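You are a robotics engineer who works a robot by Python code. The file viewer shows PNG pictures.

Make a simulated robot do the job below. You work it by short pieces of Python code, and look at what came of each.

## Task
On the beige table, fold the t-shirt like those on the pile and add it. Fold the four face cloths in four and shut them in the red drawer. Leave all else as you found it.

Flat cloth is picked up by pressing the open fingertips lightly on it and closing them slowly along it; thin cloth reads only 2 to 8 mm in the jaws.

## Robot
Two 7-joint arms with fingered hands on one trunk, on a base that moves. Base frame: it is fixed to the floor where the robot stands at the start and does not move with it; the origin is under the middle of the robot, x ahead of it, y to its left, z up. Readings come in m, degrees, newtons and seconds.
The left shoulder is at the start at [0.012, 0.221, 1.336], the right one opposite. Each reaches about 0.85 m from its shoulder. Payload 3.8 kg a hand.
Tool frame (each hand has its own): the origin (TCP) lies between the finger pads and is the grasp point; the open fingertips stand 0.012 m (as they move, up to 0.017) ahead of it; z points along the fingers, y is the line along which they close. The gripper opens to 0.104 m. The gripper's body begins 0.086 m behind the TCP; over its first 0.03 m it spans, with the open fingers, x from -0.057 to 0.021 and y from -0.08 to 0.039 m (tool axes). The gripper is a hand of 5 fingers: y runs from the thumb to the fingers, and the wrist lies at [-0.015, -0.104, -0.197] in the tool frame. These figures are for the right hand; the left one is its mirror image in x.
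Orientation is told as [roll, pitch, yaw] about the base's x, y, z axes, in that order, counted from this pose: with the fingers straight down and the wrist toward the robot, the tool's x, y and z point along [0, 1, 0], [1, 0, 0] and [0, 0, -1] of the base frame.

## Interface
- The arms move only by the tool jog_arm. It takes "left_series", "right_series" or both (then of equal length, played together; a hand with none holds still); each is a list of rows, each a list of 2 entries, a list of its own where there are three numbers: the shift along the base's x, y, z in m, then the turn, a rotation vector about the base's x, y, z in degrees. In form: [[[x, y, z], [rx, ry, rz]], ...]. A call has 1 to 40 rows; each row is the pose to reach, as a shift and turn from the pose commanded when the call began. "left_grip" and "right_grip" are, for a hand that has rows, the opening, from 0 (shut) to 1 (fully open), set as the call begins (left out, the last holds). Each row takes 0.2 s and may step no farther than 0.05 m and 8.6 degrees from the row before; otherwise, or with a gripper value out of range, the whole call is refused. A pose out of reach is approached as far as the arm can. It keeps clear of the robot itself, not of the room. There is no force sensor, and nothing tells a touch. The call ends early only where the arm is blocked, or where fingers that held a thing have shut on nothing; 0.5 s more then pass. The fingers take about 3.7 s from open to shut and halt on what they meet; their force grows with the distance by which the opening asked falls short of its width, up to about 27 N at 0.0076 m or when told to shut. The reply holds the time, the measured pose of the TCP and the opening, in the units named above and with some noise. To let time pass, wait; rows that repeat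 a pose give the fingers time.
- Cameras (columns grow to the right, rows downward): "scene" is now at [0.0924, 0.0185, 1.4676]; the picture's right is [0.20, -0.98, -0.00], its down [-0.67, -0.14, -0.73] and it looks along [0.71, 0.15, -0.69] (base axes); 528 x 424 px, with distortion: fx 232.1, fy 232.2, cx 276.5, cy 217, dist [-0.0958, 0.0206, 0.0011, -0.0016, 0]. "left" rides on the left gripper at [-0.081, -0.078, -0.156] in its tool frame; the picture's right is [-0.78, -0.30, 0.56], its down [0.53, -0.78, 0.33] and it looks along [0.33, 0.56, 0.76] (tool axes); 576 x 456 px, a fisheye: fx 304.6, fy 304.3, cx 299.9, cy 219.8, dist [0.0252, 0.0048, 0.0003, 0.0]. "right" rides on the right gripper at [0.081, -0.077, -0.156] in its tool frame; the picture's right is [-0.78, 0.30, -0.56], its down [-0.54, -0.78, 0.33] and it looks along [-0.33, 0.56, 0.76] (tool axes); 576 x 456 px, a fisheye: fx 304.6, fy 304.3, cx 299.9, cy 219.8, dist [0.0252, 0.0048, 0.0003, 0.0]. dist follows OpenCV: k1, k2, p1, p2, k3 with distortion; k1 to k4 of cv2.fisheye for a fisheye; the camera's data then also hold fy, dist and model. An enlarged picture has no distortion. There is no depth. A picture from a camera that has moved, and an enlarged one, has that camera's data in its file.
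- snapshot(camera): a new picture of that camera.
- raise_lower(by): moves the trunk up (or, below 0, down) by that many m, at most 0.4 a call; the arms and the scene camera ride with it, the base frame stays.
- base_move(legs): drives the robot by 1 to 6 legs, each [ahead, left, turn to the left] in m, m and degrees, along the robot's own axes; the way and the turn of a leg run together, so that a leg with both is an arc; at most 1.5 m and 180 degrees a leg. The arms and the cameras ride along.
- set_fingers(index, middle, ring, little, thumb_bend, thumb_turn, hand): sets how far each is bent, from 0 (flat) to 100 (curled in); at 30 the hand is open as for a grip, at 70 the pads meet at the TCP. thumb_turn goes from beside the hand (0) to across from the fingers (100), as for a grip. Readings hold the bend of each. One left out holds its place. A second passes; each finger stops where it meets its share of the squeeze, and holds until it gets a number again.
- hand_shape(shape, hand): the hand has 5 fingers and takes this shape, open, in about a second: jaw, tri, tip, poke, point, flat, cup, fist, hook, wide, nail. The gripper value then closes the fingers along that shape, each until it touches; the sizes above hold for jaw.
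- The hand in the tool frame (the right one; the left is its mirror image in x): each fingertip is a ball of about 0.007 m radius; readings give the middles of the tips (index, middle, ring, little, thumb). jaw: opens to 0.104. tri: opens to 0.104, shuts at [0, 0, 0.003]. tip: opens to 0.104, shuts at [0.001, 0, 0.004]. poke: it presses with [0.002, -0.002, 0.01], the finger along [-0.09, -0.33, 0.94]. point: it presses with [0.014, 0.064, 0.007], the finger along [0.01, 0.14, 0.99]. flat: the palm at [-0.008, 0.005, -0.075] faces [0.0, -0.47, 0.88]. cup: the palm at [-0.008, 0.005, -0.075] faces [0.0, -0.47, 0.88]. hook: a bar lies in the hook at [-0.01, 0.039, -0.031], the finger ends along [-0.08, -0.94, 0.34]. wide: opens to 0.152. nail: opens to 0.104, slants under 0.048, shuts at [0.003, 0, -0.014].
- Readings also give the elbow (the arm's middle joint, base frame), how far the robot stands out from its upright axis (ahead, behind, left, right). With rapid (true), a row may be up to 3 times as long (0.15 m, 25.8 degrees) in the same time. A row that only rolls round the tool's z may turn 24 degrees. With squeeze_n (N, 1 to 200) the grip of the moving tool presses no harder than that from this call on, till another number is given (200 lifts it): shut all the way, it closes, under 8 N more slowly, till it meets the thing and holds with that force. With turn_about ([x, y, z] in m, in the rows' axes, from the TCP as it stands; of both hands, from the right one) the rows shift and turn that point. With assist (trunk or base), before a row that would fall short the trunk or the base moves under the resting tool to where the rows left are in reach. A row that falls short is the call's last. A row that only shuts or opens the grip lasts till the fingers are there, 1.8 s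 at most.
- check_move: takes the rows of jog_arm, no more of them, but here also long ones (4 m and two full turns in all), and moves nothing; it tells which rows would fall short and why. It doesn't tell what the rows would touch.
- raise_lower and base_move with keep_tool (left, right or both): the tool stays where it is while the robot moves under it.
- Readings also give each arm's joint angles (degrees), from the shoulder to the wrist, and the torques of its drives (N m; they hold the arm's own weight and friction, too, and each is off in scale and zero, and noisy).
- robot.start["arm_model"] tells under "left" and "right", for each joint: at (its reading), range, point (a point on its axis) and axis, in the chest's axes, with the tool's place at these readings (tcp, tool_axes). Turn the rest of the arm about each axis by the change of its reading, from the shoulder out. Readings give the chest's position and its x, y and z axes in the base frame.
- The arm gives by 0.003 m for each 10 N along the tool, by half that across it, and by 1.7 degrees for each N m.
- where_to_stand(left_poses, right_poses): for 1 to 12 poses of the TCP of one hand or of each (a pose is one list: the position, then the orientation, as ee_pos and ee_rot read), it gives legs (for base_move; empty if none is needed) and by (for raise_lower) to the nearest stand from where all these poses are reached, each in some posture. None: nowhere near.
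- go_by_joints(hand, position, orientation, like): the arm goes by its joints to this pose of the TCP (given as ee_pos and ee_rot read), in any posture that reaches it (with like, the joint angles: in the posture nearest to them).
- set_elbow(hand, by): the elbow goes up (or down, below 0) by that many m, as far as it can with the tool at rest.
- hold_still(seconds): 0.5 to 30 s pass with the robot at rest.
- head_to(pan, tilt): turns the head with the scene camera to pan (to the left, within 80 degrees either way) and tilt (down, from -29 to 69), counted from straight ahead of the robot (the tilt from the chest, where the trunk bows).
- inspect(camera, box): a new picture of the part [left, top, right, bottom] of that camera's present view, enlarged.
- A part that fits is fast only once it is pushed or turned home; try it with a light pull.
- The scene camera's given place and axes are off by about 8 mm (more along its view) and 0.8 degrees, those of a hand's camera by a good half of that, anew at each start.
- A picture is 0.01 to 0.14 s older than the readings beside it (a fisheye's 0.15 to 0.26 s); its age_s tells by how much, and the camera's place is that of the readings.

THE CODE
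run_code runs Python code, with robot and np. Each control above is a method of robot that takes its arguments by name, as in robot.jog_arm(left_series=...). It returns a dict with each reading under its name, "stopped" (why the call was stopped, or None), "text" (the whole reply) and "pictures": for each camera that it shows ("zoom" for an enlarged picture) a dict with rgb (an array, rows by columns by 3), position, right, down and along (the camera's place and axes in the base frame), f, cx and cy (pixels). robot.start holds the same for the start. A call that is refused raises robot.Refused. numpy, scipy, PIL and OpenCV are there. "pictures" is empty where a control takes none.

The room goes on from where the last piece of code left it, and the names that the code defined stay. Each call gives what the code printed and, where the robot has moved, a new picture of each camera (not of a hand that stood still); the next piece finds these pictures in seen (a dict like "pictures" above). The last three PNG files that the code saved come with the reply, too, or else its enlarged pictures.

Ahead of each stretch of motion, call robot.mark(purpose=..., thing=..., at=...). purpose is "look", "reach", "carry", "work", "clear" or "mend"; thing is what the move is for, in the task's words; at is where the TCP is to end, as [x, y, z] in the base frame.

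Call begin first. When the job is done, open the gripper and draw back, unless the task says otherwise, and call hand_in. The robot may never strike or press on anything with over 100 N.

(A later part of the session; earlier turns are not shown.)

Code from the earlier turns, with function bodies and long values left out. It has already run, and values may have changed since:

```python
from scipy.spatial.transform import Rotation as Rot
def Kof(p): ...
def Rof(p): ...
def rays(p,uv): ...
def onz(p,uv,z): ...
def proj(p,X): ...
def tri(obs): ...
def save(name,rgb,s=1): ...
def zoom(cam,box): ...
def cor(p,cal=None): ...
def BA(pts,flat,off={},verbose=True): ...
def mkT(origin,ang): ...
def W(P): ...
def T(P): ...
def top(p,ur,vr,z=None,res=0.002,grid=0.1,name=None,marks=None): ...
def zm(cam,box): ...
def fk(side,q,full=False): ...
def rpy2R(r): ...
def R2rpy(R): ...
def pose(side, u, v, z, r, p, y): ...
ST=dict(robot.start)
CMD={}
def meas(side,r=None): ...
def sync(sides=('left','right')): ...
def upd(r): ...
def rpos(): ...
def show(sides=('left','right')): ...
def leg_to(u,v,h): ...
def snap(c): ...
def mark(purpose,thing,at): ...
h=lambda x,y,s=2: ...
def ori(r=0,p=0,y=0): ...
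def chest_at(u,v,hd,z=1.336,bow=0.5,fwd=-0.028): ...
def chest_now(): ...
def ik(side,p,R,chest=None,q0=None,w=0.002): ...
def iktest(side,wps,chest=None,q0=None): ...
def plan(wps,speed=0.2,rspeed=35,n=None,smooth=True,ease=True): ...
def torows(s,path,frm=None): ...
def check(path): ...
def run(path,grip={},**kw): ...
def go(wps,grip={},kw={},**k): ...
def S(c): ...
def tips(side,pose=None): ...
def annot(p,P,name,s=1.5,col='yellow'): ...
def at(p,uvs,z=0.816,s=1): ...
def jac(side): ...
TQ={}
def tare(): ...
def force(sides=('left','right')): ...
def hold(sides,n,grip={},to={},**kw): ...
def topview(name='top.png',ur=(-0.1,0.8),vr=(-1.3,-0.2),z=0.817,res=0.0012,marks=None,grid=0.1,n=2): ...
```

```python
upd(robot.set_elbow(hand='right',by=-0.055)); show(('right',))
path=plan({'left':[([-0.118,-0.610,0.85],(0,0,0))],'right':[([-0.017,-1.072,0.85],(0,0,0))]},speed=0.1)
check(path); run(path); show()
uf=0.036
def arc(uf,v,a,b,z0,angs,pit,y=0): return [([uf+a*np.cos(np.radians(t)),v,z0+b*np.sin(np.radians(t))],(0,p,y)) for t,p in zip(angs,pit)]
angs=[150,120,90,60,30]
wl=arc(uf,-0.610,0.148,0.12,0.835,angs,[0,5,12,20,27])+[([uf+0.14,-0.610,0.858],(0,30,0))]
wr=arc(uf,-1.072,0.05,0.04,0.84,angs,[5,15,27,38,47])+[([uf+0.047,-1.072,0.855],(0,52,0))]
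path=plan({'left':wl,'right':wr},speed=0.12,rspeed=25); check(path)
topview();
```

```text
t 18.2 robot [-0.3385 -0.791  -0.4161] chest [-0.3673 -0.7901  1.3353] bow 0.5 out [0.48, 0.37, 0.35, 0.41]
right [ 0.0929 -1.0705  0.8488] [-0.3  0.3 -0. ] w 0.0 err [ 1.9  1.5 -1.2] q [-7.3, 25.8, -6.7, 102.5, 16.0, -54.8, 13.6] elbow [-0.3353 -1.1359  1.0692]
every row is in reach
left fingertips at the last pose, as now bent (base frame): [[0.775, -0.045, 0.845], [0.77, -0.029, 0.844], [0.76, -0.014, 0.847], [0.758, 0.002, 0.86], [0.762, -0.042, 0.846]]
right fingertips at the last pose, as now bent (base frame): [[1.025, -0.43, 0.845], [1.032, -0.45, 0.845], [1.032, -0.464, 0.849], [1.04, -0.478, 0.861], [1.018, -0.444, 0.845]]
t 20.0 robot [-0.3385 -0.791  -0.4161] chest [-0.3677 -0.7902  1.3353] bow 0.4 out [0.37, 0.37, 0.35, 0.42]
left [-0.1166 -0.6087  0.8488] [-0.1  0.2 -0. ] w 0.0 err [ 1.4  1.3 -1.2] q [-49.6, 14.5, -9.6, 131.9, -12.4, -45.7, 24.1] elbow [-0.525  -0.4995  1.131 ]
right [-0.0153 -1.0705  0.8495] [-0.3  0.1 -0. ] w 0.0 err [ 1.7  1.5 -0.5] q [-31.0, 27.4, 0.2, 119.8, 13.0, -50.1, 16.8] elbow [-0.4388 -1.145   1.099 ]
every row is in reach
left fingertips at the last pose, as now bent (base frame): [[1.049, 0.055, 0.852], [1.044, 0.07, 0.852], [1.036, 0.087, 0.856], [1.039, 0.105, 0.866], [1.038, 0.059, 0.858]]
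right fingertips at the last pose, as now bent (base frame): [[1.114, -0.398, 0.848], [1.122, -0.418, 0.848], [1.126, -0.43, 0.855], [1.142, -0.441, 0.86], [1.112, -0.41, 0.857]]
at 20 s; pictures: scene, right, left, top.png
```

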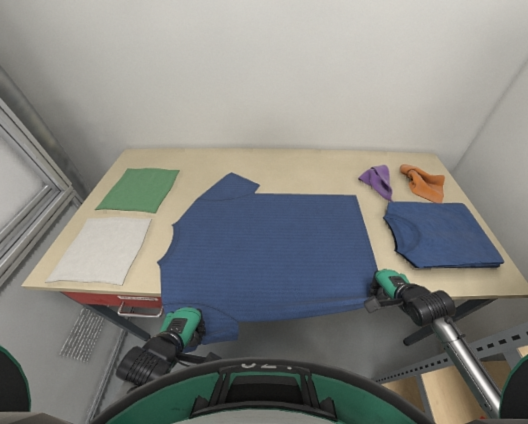

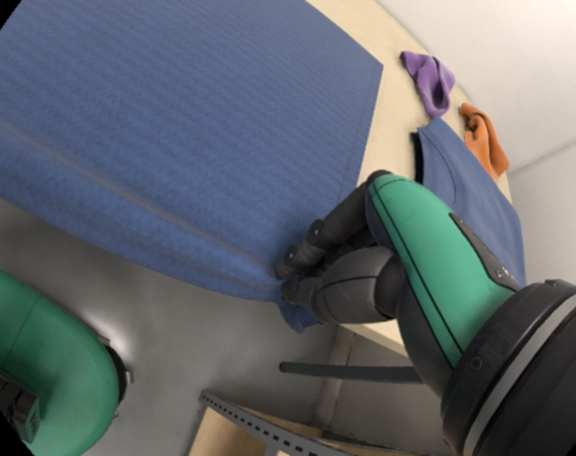

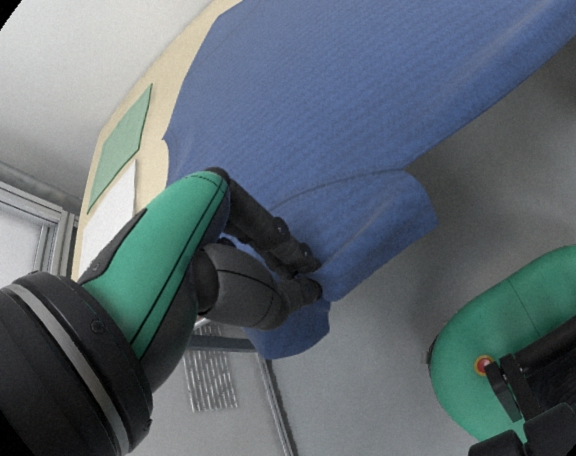

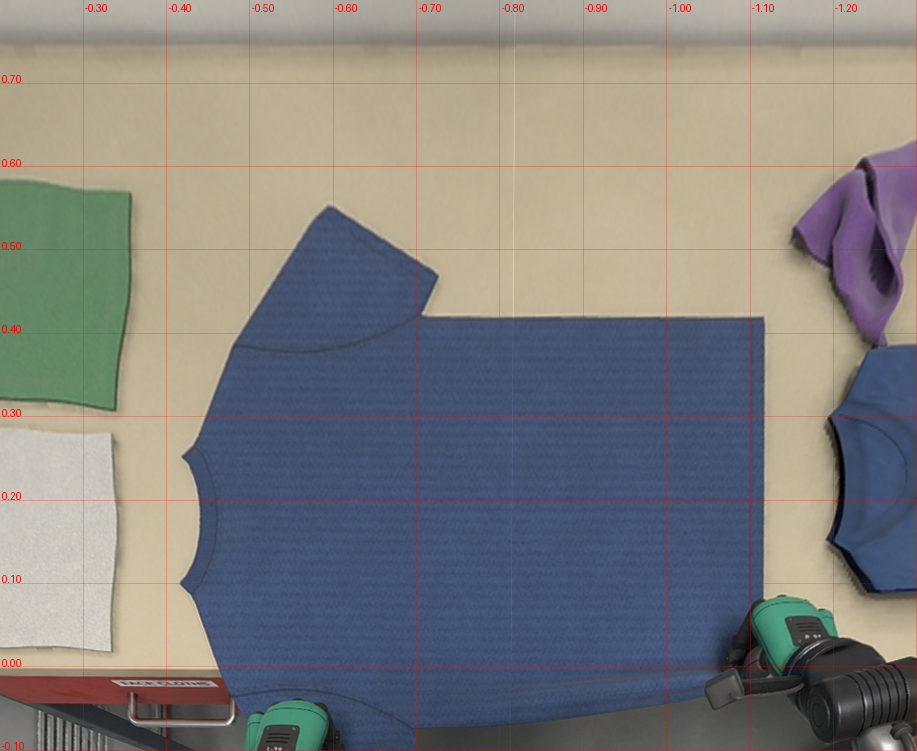

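```python
mark('work','t-shirt',[uf+0.14,-0.610,0.858])
run(path); show()
topview(ur=(-0.1,0.6));
za_=zm('left',[0,0,576,456]); 
```

```text
t 24.0 robot [-0.3385 -0.791  -0.4161] chest [-0.367  -0.7901  1.3353] bow 0.5 out [0.6, 0.37, 0.34, 0.37]
left [ 0.1781 -0.6084  0.8565] [-0.1 30.2 -0.3] w 0.0 err [ 2.1  1.6 -1.5] q [36.1, 9.6, -21.6, 56.9, 18.5, -81.9, 12.4] elbow [-0.1348 -0.5322  1.1161]
right [ 0.0855 -1.0705  0.8539] [ 0.3 52.2  0.3] w 0.0 err [ 2.5  1.5 -1.1] q [35.2, 18.7, -20.5, 53.2, 27.9, -98.6, 4.0] elbow [-0.1467 -1.096   1.121 ]
at 24 s; pictures: scene, right, left, top.png
```

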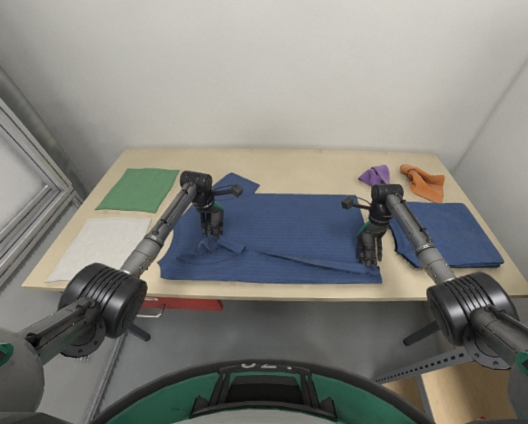

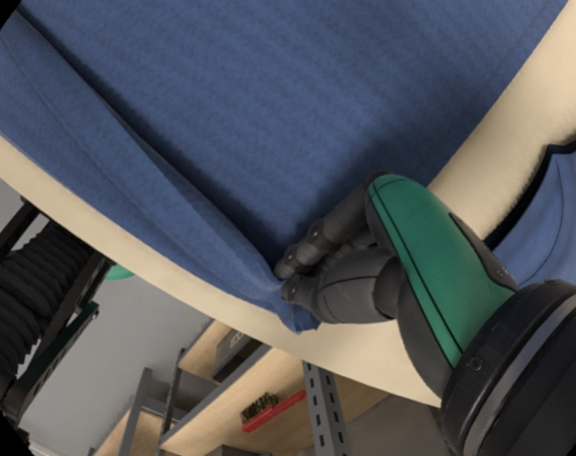

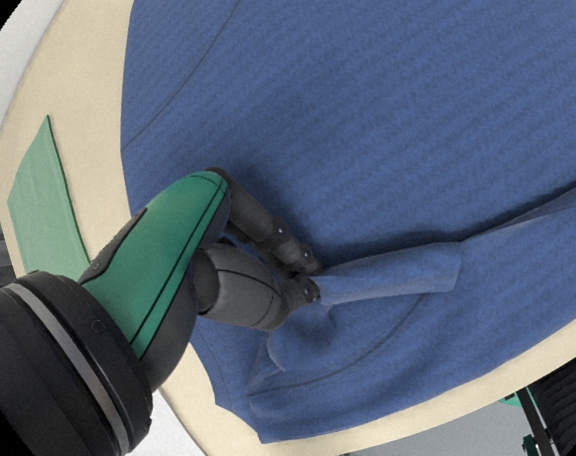

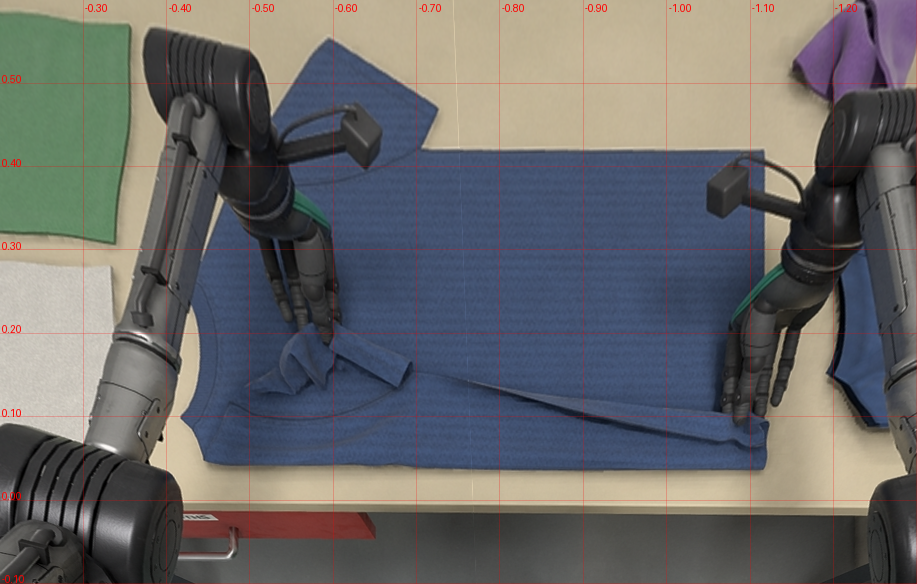

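```python
save('a.png',zm('scene',[150,205,270,295])['rgb'],1.6)
save('b.png',zm('scene',[310,225,400,295])['rgb'],1.6)
save('c.png',zm('right',[180,190,380,380])['rgb'],1.3)
print(tips('left'),tips('right'))
```

```text
[[ 0.1776 -0.6162  0.8525]
 [ 0.1783 -0.5994  0.8511]
 [ 0.1768 -0.5816  0.8559]
 [ 0.186  -0.5651  0.8666]
 [ 0.1687 -0.6086  0.8581]] [[ 0.0848 -1.0632  0.8476]
 [ 0.0853 -1.0845  0.8481]
 [ 0.0852 -1.0978  0.8556]
 [ 0.0965 -1.1139  0.8605]
 [ 0.0783 -1.0733  0.8555]]
at 24 s; pictures: a.png, b.png, c.png
```

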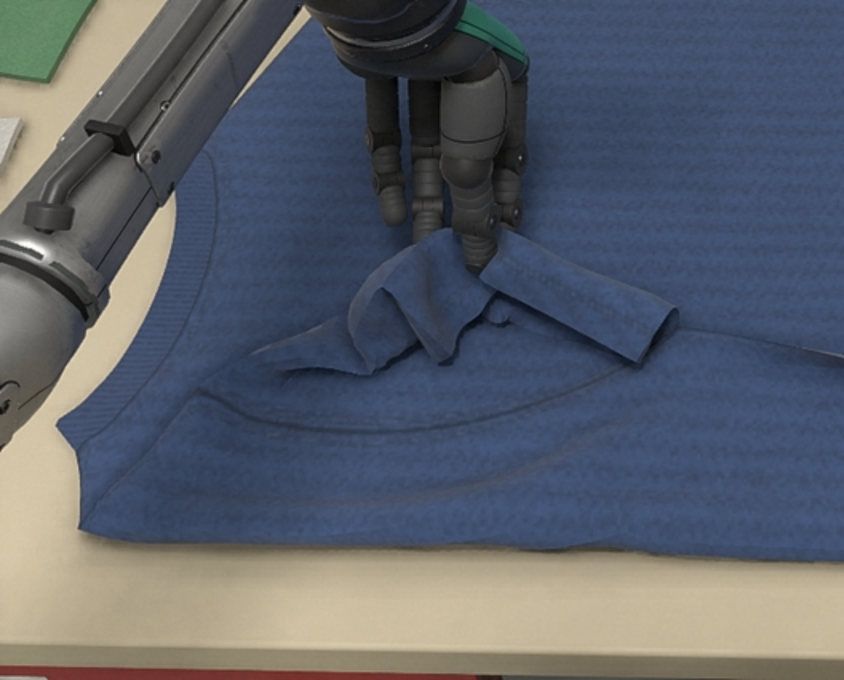

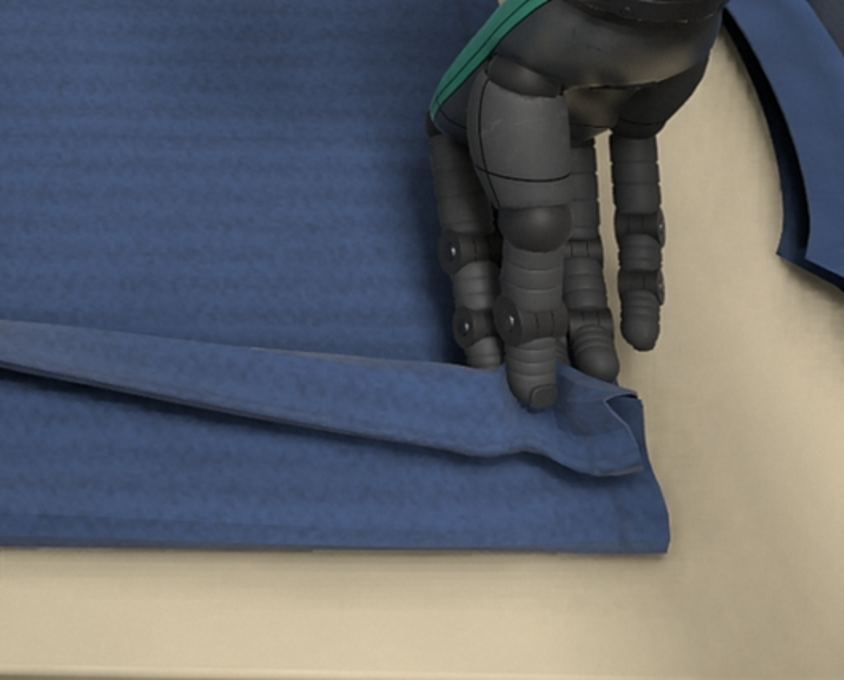

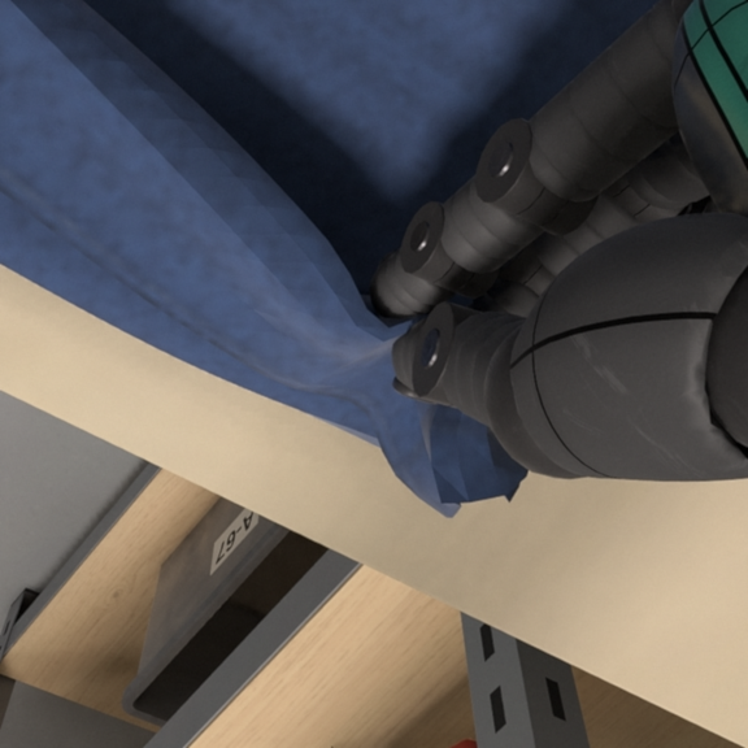

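```python
mark('clear','t-shirt',[uf+0.15,-0.610,0.86])
go({'left':[([uf+0.15,-0.610,0.858],(0,30,0))],'right':[([uf+0.057,-1.072,0.857],(0,52,0))]},n=6,grip={'left':0.25,'right':0.22})
show()
save('a.png',zm('scene',[150,205,270,295])['rgb'],1.6)
save('b.png',zm('scene',[290,215,400,295])['rgb'],1.6)
save('c.png',zm('right',[120,130,380,380])['rgb'],1.3)
print(tips('left'),tips('right'))
```

```text
t 26.4 robot [-0.3385 -0.791  -0.4161] chest [-0.3671 -0.7902  1.3353] bow 0.5 out [0.61, 0.37, 0.34, 0.36]
left [ 0.188  -0.6089  0.8561] [-0.  30.1 -0.2] w 0.0246 err [ 2.   1.1 -1.9] q [38.7, 8.6, -21.7, 52.5, 18.4, -80.3, 11.7] elbow [-0.125  -0.5376  1.1239]
right [ 0.0949 -1.0706  0.8558] [ 0.3 52.1  0.3] w 0.0219 err [ 1.9  1.4 -1.2] q [37.8, 17.7, -21.0, 49.3, 27.5, -97.6, 3.2] elbow [-0.1356 -1.0904  1.1279]
[[ 0.2026 -0.6147  0.8434]
 [ 0.2035 -0.5975  0.8425]
 [ 0.2067 -0.5824  0.845 ]
 [ 0.2144 -0.5657  0.8544]
 [ 0.169  -0.6092  0.8638]] [[ 0.1038 -1.0644  0.8385]
 [ 0.103  -1.0821  0.8399]
 [ 0.1061 -1.0983  0.8403]
 [ 0.1183 -1.1137  0.8464]
 [ 0.0801 -1.0715  0.869 ]]
at 26 s; pictures: scene, right, left, a.png, b.png, c.png
```

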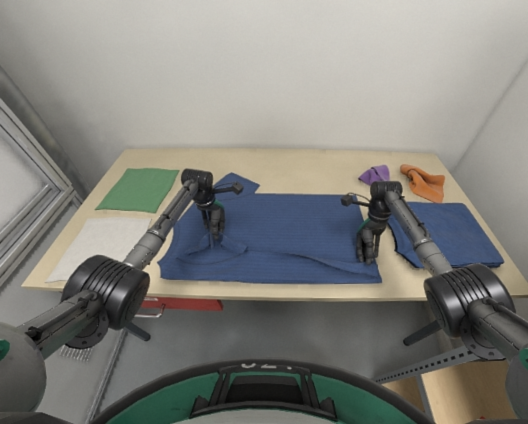

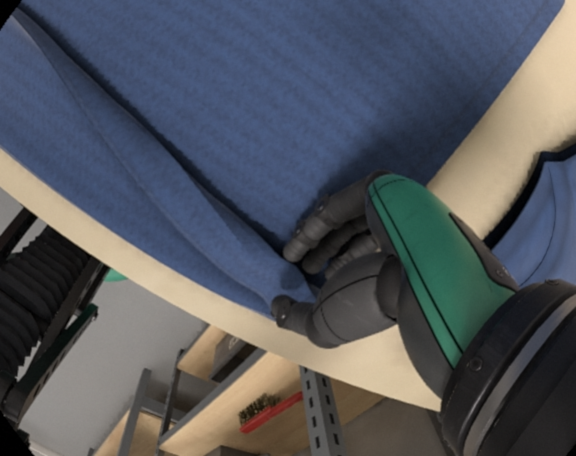

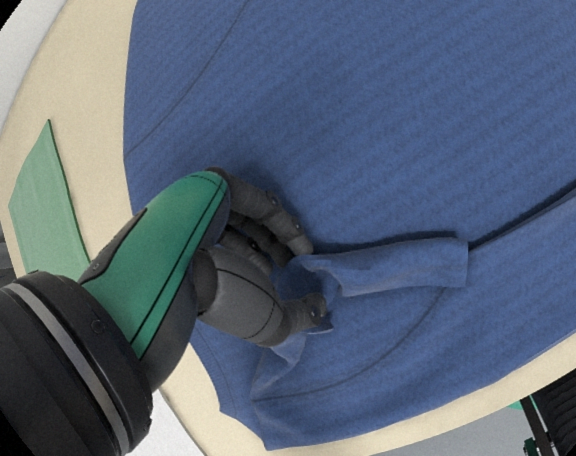

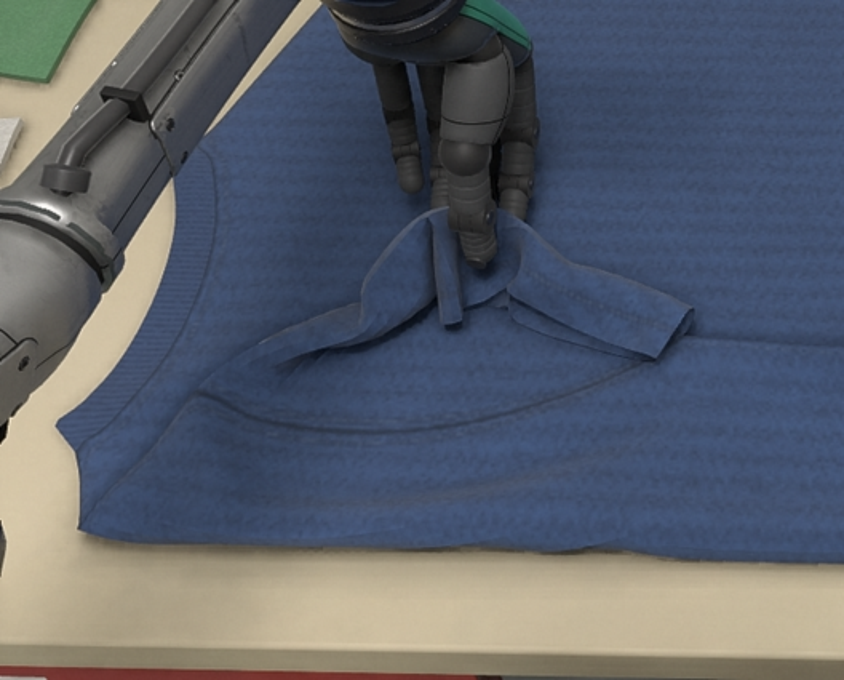

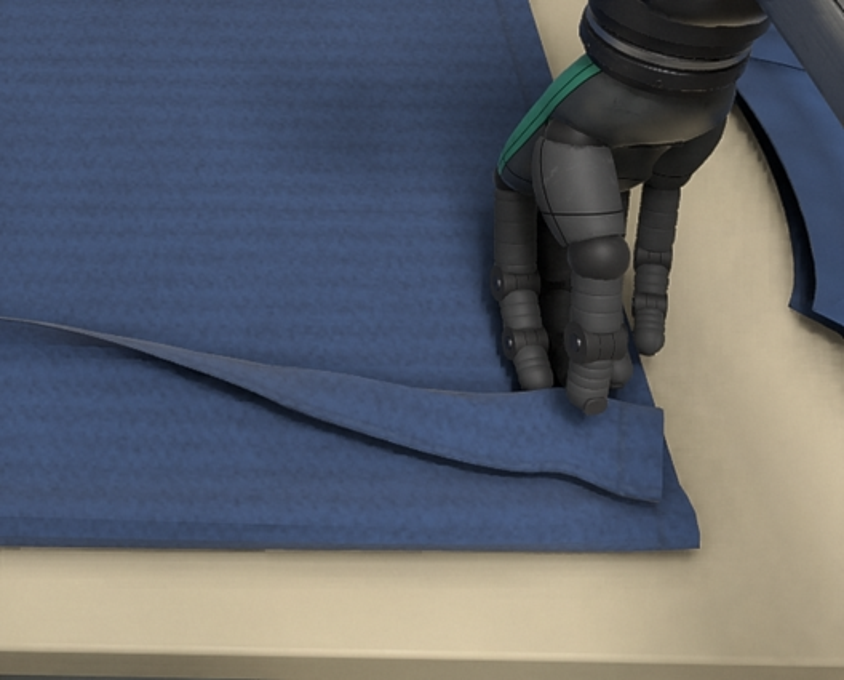

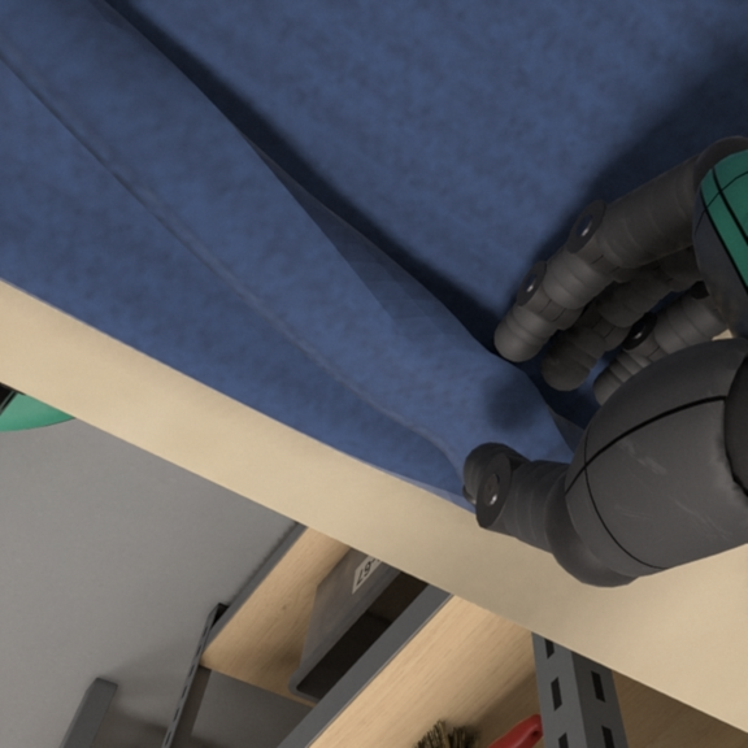

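```python
mark('mend','t-shirt',[0.28,-0.59,0.842])
go({'left':[([0.19,-0.605,0.89],(0,22,0)),([0.12,-0.595,0.885],(0,0,0)),([0.095,-0.592,0.85],(0,-10,0))],
    'right':[([0.10,-1.06,0.89],(0,40,0)),([0.06,-1.02,0.885],(0,5,0)),([0.052,-1.005,0.85],(0,-10,0))]},speed=0.15,rspeed=40,grip={'left':0.04,'right':0.04})
show()
topview(ur=(-0.05,0.45),vr=(-1.2,-0.35),z=0.825,res=0.0008,marks=list(tips('left'))+list(tips('right')),grid=0.05);
```

```text
t 28.7 robot [-0.3385 -0.791  -0.4161] chest [-0.3672 -0.7899  1.3353] bow 0.5 out [0.48, 0.37, 0.39, 0.4]
left [ 0.0962 -0.5909  0.8488] [-0.1 -9.9 -0. ] w 0.0046 err [ 1.2  1.1 -1.2] q [-10.5, 21.8, -16.0, 106.0, -3.6, -45.7, 29.4] elbow [-0.3499 -0.4686  1.061 ]
right [ 0.0537 -1.0034  0.8489] [ 0.  -9.8  0.2] w 0.0023 err [ 1.7  1.6 -1.1] q [-19.3, 23.1, -12.7, 112.4, -3.7, -43.8, 28.5] elbow [-0.3935 -1.1198  1.0701]
at 29 s; pictures: scene, right, left, top.png
```

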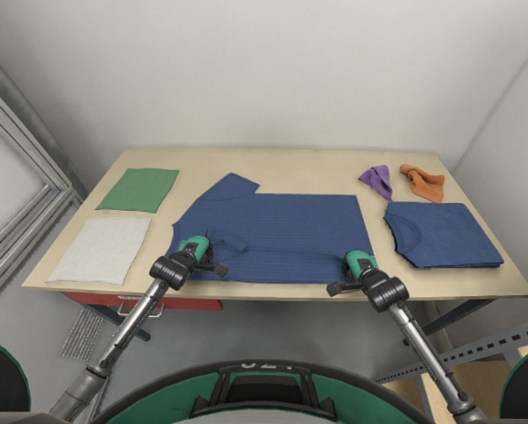

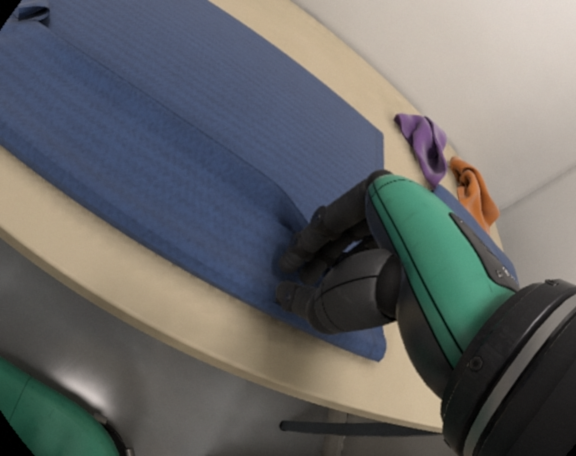

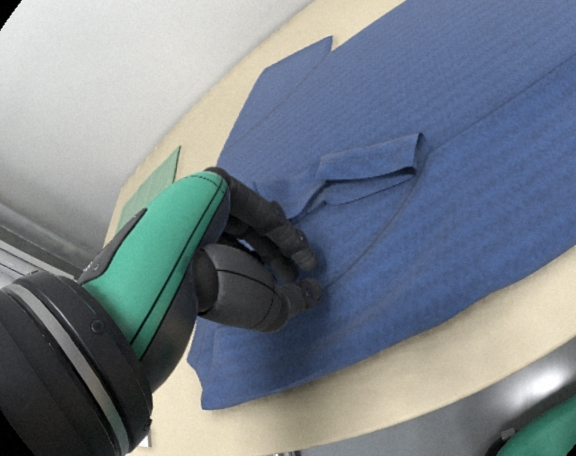

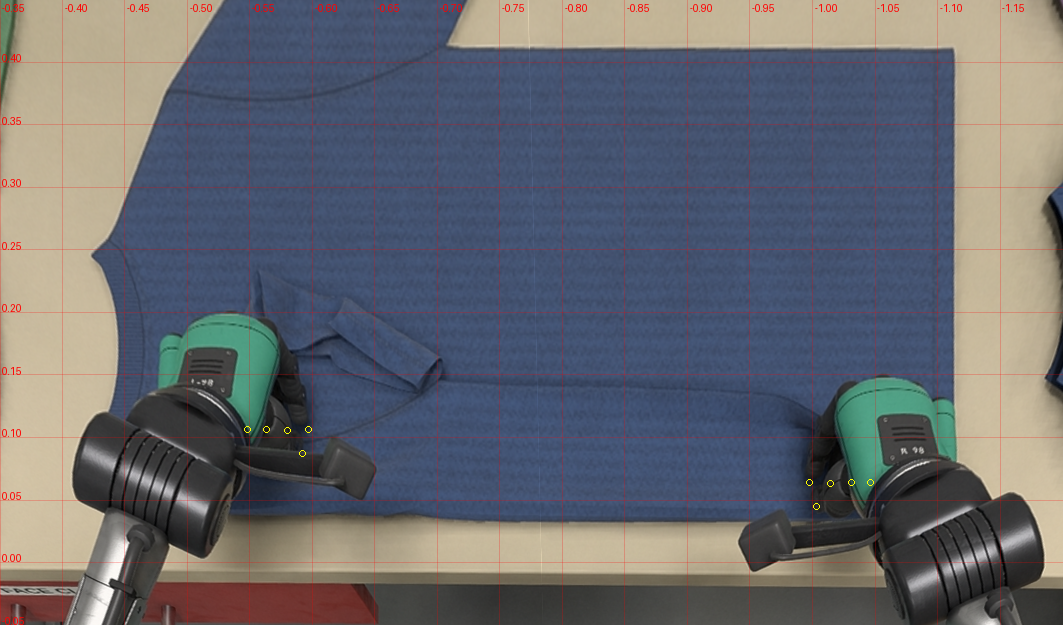

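```python
tare()
go({'left':[([0.11,-0.595,0.84],(0,-10,0)),([0.2,-0.60,0.84],(0,-10,0)),([0.275,-0.595,0.842],(0,-8,0)),([0.285,-0.595,0.875],(0,-5,0))],
    'right':[([0.058,-1.02,0.841],(0,-10,0)),([0.105,-1.06,0.84],(0,-10,0)),([0.155,-1.085,0.841],(0,-8,0)),([0.17,-1.085,0.875],(0,-5,0))]},speed=0.09)
show()
topview(ur=(-0.05,0.45),vr=(-1.2,-0.35),z=0.822,res=0.0008,grid=0.05);
```

```text
t 32.0 robot [-0.3385 -0.791  -0.4161] chest [-0.3671 -0.7901  1.3353] bow 0.5 out [0.67, 0.37, 0.34, 0.44]
left [ 0.2866 -0.5937  0.8736] [-0.2 -4.8 -0.2] w 0.0046 err [ 1.6  1.3 -1.4] q [31.2, 12.3, -21.3, 61.6, 10.0, -47.0, 16.7] elbow [-0.1553 -0.5182  1.102 ]
right [ 0.1719 -1.0836  0.8743] [ 0.1 -4.7 -0. ] w 0.0023 err [ 1.9  1.4 -0.7] q [7.3, 32.4, -15.7, 91.6, 21.0, -49.3, 18.3] elbow [-0.2704 -1.1615  1.09  ]
at 32 s; pictures: scene, right, left, top.png
```

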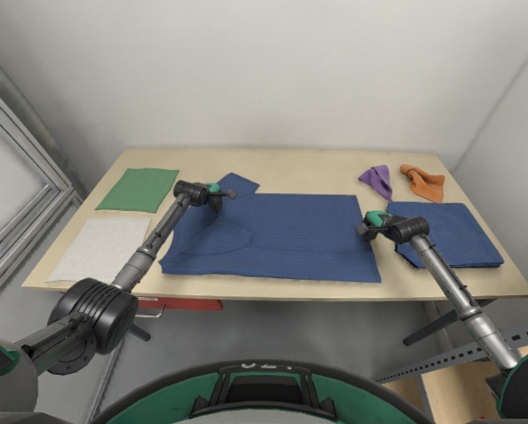

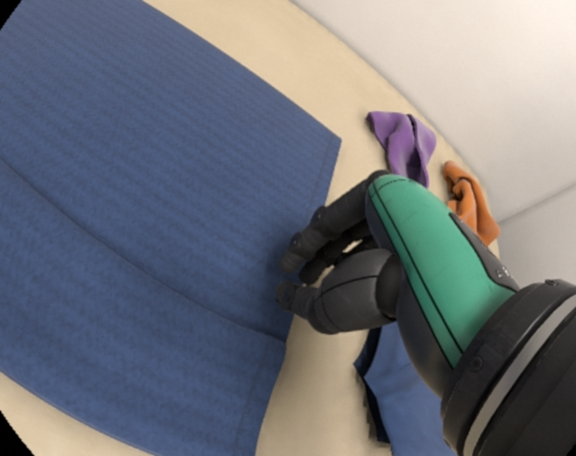

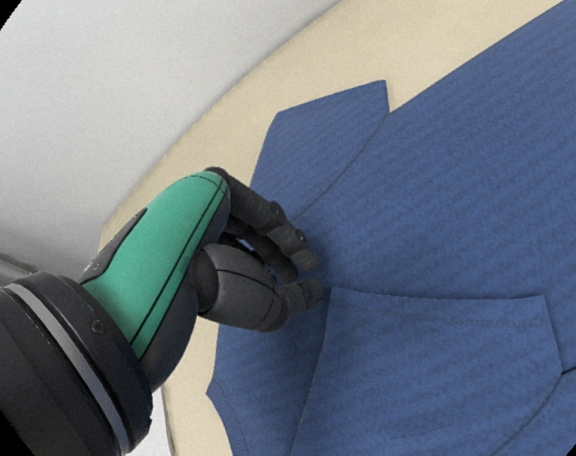

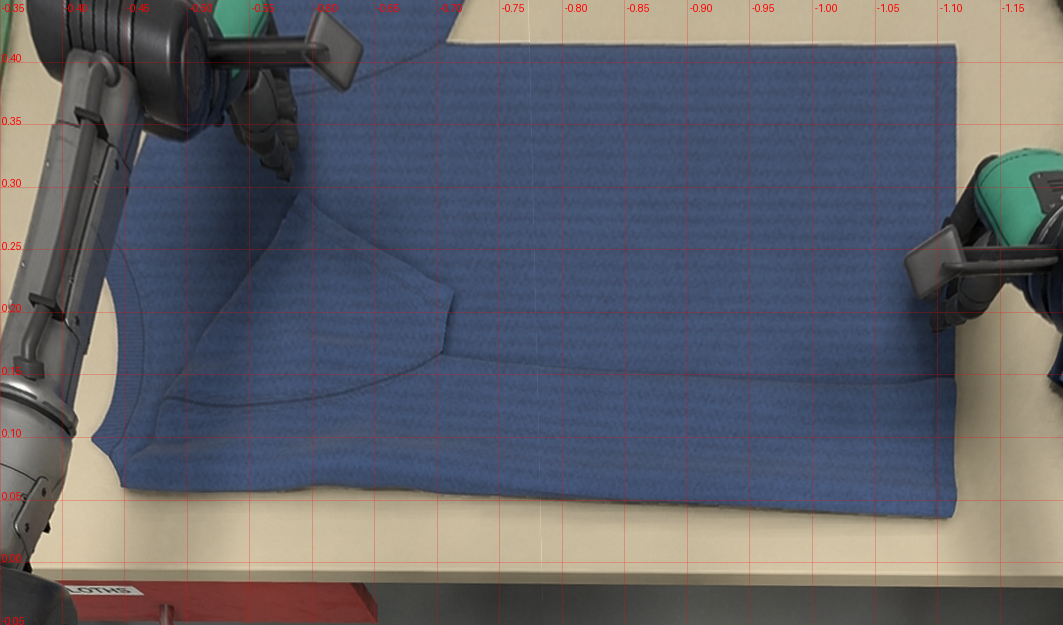

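```python
save('a.png',zm('scene',[150,205,270,295])['rgb'],1.6)
save('b.png',zm('left',[170,250,576,456])['rgb'],1.3)
for ru,z,bow in ((-0.2,1.336,0.5),(-0.2,1.25,0.5),(-0.15,1.336,0.5)):
    ch=chest_at(ru,-0.81,0,z); print(ru,z)
    iktest('left',[([0.50,-0.615,0.83],(0,0,0)),([0.32,-0.615,0.99],(0,-30,0)),([0.13,-0.615,0.85],(0,-60,0))],ch)
    iktest('right',[([0.39,-1.08,0.83],(0,0,0)),([0.31,-1.08,0.9],(0,-30,0)),([0.24,-1.08,0.85],(0,-60,0))],ch)
r=robot.where_to_stand(left_poses=[pose('left',0.51,-0.615,0.83,0,0,0),pose('left',0.13,-0.615,0.86,0,-50,0)],right_poses=[pose('right',0.39,-1.08,0.83,0,0,0),pose('right',0.24,-1.08,0.85,0,-60,0)]);print(r['text'])
```

```text
-0.2 1.336
l [ 0.5   -0.615  0.83 ] (0, 0, 0) err 32mm 2deg [ 57   2 -35  11  26 -27   9] elb [ 0.07 -0.59  1.2 ]
l [ 0.32  -0.615  0.99 ] (0, -30, 0) err 0mm 0deg [ -5   7  -6 113  -6 -40  13] elb [-0.19 -0.55  1.04]
l [ 0.13  -0.615  0.85 ] (0, -60, 0) err 0mm 0deg [-35  -3   1  88  -3  45   1] elb [-0.33 -0.6   1.08]
r [ 0.39 -1.08  0.83] (0, 0, 0) err 0mm 0deg [ 28  20 -22  59  21 -45  10] elb [-0.03 -1.12  1.1 ]
r [ 0.31 -1.08  0.9 ] (0, -30, 0) err 0mm 0deg [ -9  15  -1  99   6 -22  10] elb [-0.21 -1.11  1.05]
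r [ 0.24 -1.08  0.85] (0, -60, 0) err 0mm 0deg [-17   9   1  77   5  38   4] elb [-0.25 -1.08  1.05]
-0.2 1.25
l [ 0.5   -0.615  0.83 ] (0, 0, 0) err 2mm 0deg [ 64   1 -18  11  14 -37   4] elb [ 0.09 -0.59  1.14]
l [ 0.32  -0.615  0.99 ] (0, -30, 0) err 0mm 0deg [  0   6  -5 123  -2 -56   9] elb [-0.16 -0.56  0.96]
l [ 0.13  -0.615  0.85 ] (0, -60, 0) err 0mm 0deg [ -21   49  -47  110 -102  -66  128] elb [-0.25 -0.38  1.05]
r [ 0.39 -1.08  0.83] (0, 0, 0) err 0mm 0deg [ 28  25 -20  75  23 -59  13] elb [-0.04 -1.14  1.02]
r [ 0.31 -1.08  0.9 ] (0, -30, 0) err 0mm 0deg [ -9  22  -1 113   7 -36  16] elb [-0.2  -1.14  0.98]
r [ 0.24 -1.08  0.85] (0, -60, 0) err 0mm 0deg [-26   9   4  99   3  23   6] elb [-0.29 -1.08  0.98]
-0.15 1.336
l [ 0.5   -0.615  0.83 ] (0, 0, 0) err 0mm 0deg [ 47   4 -22  27  13 -35  10] elb [ 0.09 -0.58  1.16]
l [ 0.32  -0.615  0.99 ] (0, -30, 0) err 0mm 0deg [-16   6  -5 122  -6 -39  11] elb [-0.19 -0.56  1.05]
l [ 0.13  -0.615  0.85 ] (0, -60, 0) err 0mm 0deg [-42  -3   1  90  -3  50   1] elb [-0.31 -0.6   1.1 ]
r [ 0.39 -1.08  0.83] (0, 0, 0) err 0mm 0deg [ 17  25 -21  75  20 -48  15] elb [-0.03 -1.15  1.09]
r [ 0.31 -1.08  0.9 ] (0, -30, 0) err 0mm 0deg [-19  16   0 108   3 -21  13] elb [-0.2  -1.11  1.06]
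r [ 0.24 -1.08  0.85] (0, -60, 0) err 0mm 0deg [-26   7   3  82   3  41   6] elb [-0.24 -1.07  1.06]
legs: [[0.225, -0.15, 0.0]]
by: -0.2
at 32 s; pictures: scene, a.png, b.png
```

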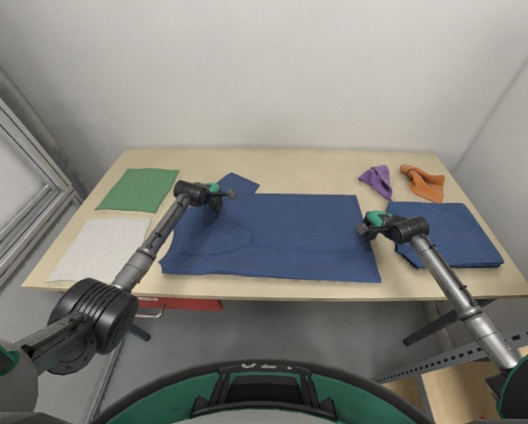

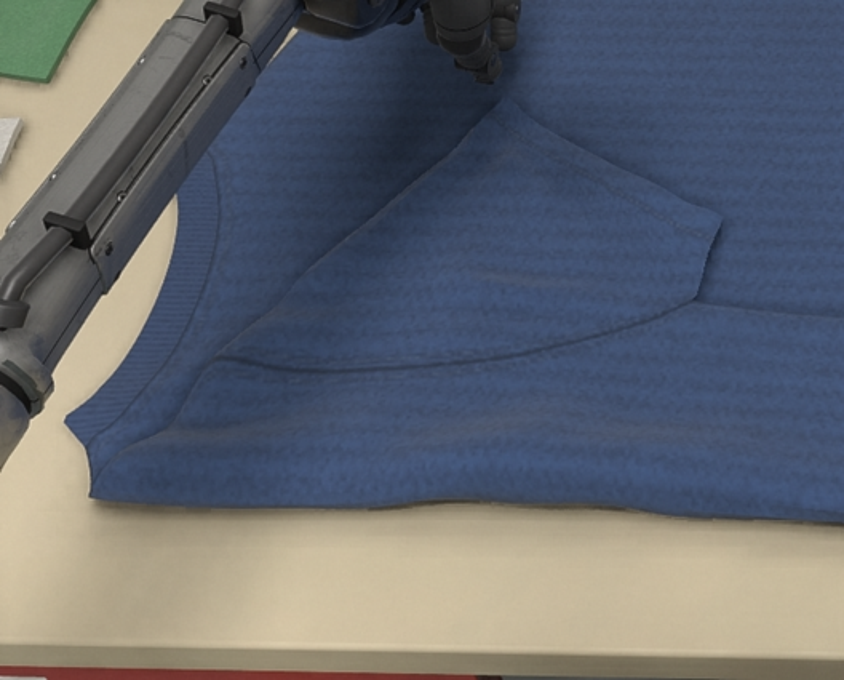

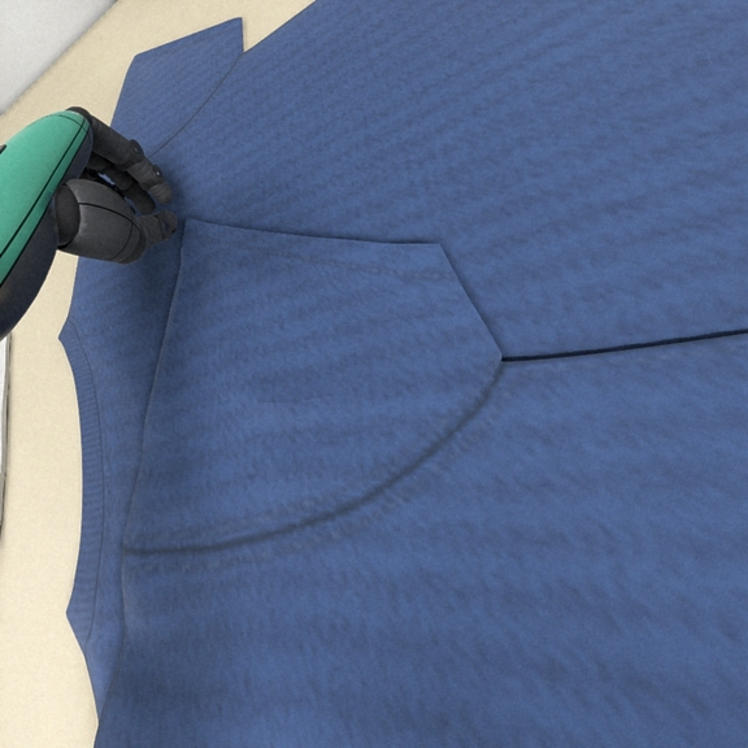

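```python
def wts(l=None,r=None):
    kw={}
    if l: kw['left_poses']=[pose('left',*x) for x in l]
    if r: kw['right_poses']=[pose('right',*x) for x in r]
    o=robot.where_to_stand(**kw); p=rpos().copy()
    if o['legs'] is None: print('None'); return
    for a,b,c in o['legs']:
        hh=np.radians(p[2]); p+=[a*np.cos(hh)-b*np.sin(hh),a*np.sin(hh)+b*np.cos(hh),c]
    print(o['legs'],o['by'],'->',p)
for u in (0.5,0.55,0.6,0.65,0.7):
    print(u,end=' '); wts(l=[(u,-0.615,0.83,0,0,0)])
for u in (0.5,0.55,0.6,0.65,0.7):
    print(u,end=' '); wts(l=[(u,-0.6,0.83,0,0,0)],r=[(u,-1.04,0.83,0,0,0)])
print('pile'); wts(l=[(0.35,-1.26,0.87,0,0,-30)],r=[(0.35,-1.5,0.87,0,0,-20)])
print('cloths'); wts(r=[(0.52,-1.17,0.83,0,0,0)]); wts(r=[(0.45,-1.42,0.83,0,0,-15)]); wts(r=[(0.58,-1.45,0.85,0,0,-15)])
```

```text
0.5 [[0.15, 0.0, 0.0]] -0.3 -> [-0.1885 -0.7921 -0.4161]
0.55 [[0.15, 0.0, 0.0], [0.0, 0.0, -15.0]] -0.3 -> [ -0.1885  -0.7921 -15.4161]
0.6 [[0.15, 0.0, 0.0], [0.0, 0.0, -60.0]] -0.2 -> [ -0.1885  -0.7921 -60.4161]
0.65 [[0.15, 0.075, 0.0], [0.0, 0.0, -60.0]] -0.2 -> [ -0.188   -0.7171 -60.4161]
0.7 [[0.15, 0.075, 0.0], [0.0, 0.0, -60.0]] -0.2 -> [ -0.188   -0.7171 -60.4161]
0.5 [[0.15, 0.0, 0.0]] -0.3 -> [-0.1885 -0.7921 -0.4161]
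0.55 [[0.225, -0.075, 0.0]] -0.2 -> [-0.1141 -0.8677 -0.4161]
0.6 [[0.225, -0.075, 0.0]] -0.2 -> [-0.1141 -0.8677 -0.4161]
0.65 None
0.7 None
pile
[[0.15, -0.15, 0.0], [0.0, 0.0, -15.0]] -0.3 -> [ -0.1896  -0.9421 -15.4161]
cloths
[[0.225, -0.075, 0.0]] -0.2 -> [-0.1141 -0.8677 -0.4161]
[[0.225, -0.15, 0.0]] -0.2 -> [-0.1146 -0.9427 -0.4161]
None
at 32 s; pictures: scene
```

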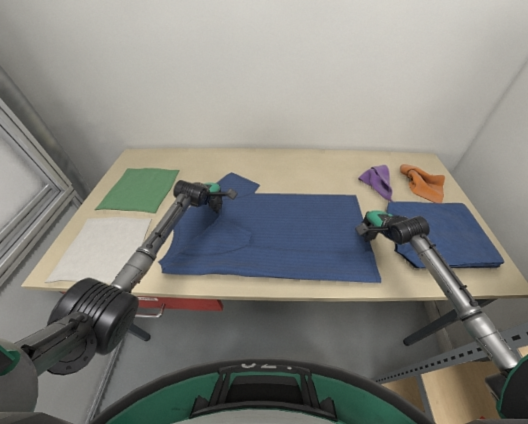

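```python
mark('reach','t-shirt',[0.51,-0.62,0.86])
upd(robot.base_move(legs=[leg_to(-0.14,-0.80,0)])); sync(); show()
def oriv(p,y,r=0): return Rot.from_euler('y',p,degrees=True).as_matrix()@ori(r,0,y)
path=plan({'left':[([0.512,-0.612,0.86],oriv(0,-15))],'right':[([0.392,-1.075,0.86],(0,0,0))]},n=7)
check(path); run(path,grip={'left':0.34,'right':0.3}); show()
L2,R2=snap('left'),snap('right')
for s,c in (('left',L2),('right',R2)):
    t=tips(s); print(t); g=t.copy(); g[:,2]=0.816
    z=zm(s,[200,160,440,400]); annot(z,np.r_[t,g],s+'.png',1.3)
```

```text
STOPPED: stopped in leg 1: the robot was blocked (the scanner: something stands in the base's way); the commanded pose is now the measured one
t 38.0 robot [-0.1675 -0.8011  0.1839] chest [-0.196  -0.7972  1.3353] bow 0.5 out [0.68, 0.37, 0.34, 0.44]
left [ 0.4559 -0.5952  0.873 ] [-0.2 -4.9  0.3] w 0.0046 err [0. 0. 0.] q [31.2, 12.3, -21.3, 61.5, 10.0, -46.9, 16.6] elbow [ 0.013  -0.5233  1.1019]
right [ 0.3454 -1.0859  0.874 ] [ 0.1 -4.8  0.5] w 0.0023 err [0. 0. 0.] q [7.2, 32.4, -15.7, 91.5, 21.0, -49.2, 18.3] elbow [-0.0967 -1.1672  1.0899]
left hand would fall short: row 6, 7 (row 6: the arm is stretched; short by 0.005 m and 1.0 degrees; the last pose is in reach with the trunk moved by -0.15 m; with assist the robot looks for a place from which the rows are in reach)
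left fingertips at the last pose, as now bent (base frame): [[1.371, 0.168, 0.856], [1.37, 0.185, 0.857], [1.37, 0.201, 0.86], [1.37, 0.217, 0.872], [1.352, 0.172, 0.857]]
right fingertips at the last pose, as now bent (base frame): [[1.415, -0.294, 0.855], [1.42, -0.31, 0.856], [1.426, -0.326, 0.86], [1.433, -0.339, 0.872], [1.398, -0.306, 0.857]]
t 39.8 robot [-0.1675 -0.8011  0.1839] chest [-0.1962 -0.7971  1.3353] bow 0.5 out [0.74, 0.37, 0.34, 0.41]
left [ 0.5018 -0.6094  0.8629] [ -0.1  -0.8 -12.5] w 0.0345 err [-10.2   2.6   2.9] q [58.1, 2.6, -21.3, 12.2, 33.2, -32.4, -19.2] elbow [ 0.1041 -0.5721  1.2019]
right [ 0.3878 -1.0755  0.8616] [ 0.3 -0.3  0.3] w 0.0271 err [-4.2 -0.5  1.6] q [19.7, 27.0, -20.0, 76.8, 22.8, -51.6, 14.2] elbow [-0.0407 -1.1422  1.095 ]
[[ 0.5236 -0.6203  0.8596]
 [ 0.5286 -0.6035  0.8592]
 [ 0.5325 -0.5891  0.8638]
 [ 0.5378 -0.5735  0.8753]
 [ 0.4777 -0.6033  0.8596]]
[[ 0.4098 -1.0689  0.8583]
 [ 0.4097 -1.0869  0.8579]
 [ 0.4111 -1.1033  0.862 ]
 [ 0.4132 -1.1184  0.8735]
 [ 0.3639 -1.0753  0.8581]]
at 40 s; pictures: scene, right, left, left.png, right.png
```

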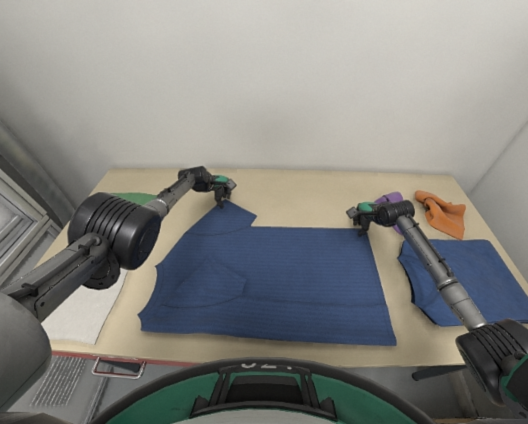

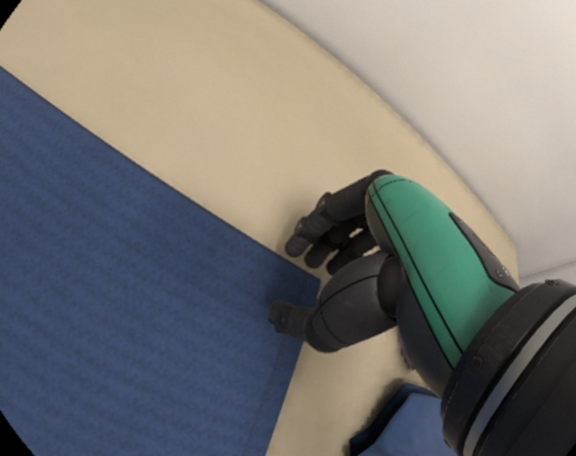

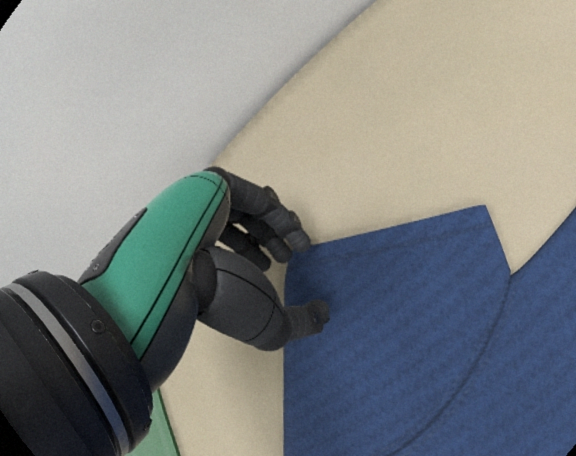

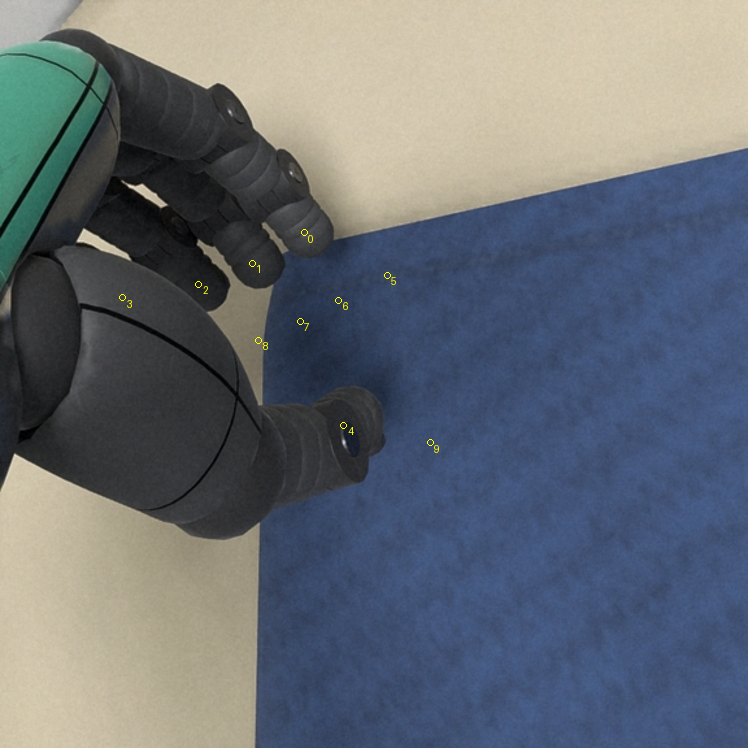

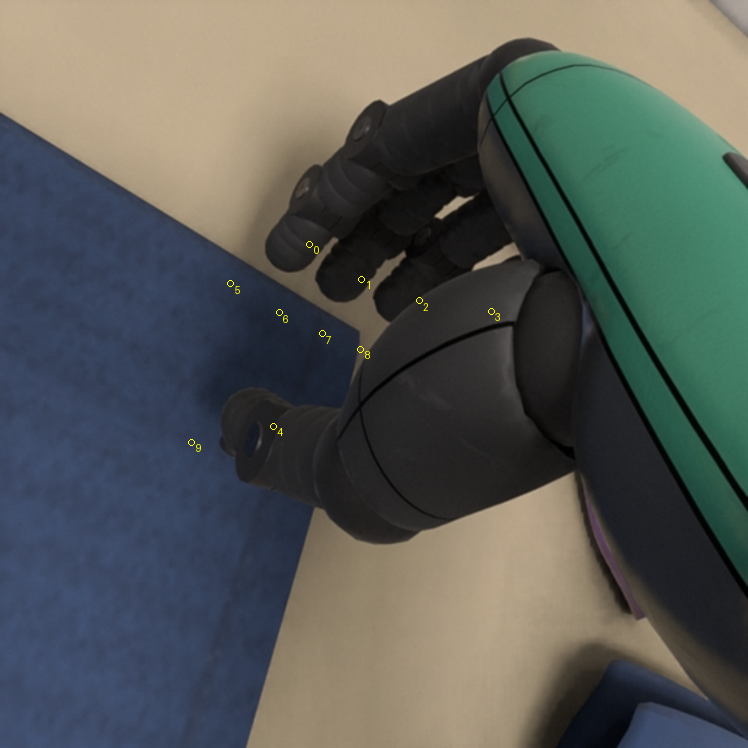

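```python
upd(robot.raise_lower(by=-0.11,keep_tool='both')); sync(); show()
print(ST['trunk travel left (down, up)'])
L2,R2=snap('left'),snap('right')
print(at(L2,[(288,251),(485,206),(511,275)]),at(R2,[(320,280),(0,67)]))
print(tips('left'),tips('right'))
```

```text
t 42.1 robot [-0.1675 -0.8011  0.1839] chest [-0.1786 -0.7973  1.2256] bow 3.9 out [0.74, 0.37, 0.35, 0.45]
left [ 0.5024 -0.6092  0.8635] [  0.   -0.8 -12.5] w 0.0345 err [0. 0. 0.] q [47.8, 14.4, -23.5, 60.7, 26.6, -60.9, -0.2] elbow [ 0.0774 -0.5136  1.036 ]
right [ 0.3883 -1.076   0.8626] [ 0.3 -0.4  0.2] w 0.0274 err [0. 0. 0.] q [22.5, 33.1, -15.2, 96.6, 26.4, -69.4, 17.6] elbow [-0.0307 -1.1702  0.9961]
[-0.295, 0.161]
[[ 0.5597 -0.5919  0.816 ]
 [ 0.4707 -0.7274  0.816 ]
 [ 0.4259 -0.7064  0.816 ]] [[ 0.419  -1.1168  0.816 ]
 [ 0.4202 -0.7856  0.816 ]]
[[ 0.5242 -0.6201  0.8602]
 [ 0.5292 -0.6032  0.8598]
 [ 0.5331 -0.5889  0.8645]
 [ 0.5384 -0.5733  0.876 ]
 [ 0.4783 -0.6031  0.8602]] [[ 0.4103 -1.0694  0.8594]
 [ 0.4102 -1.0874  0.8589]
 [ 0.4115 -1.1039  0.863 ]
 [ 0.4136 -1.1189  0.8746]
 [ 0.3643 -1.0758  0.859 ]]
at 42 s; pictures: scene
```

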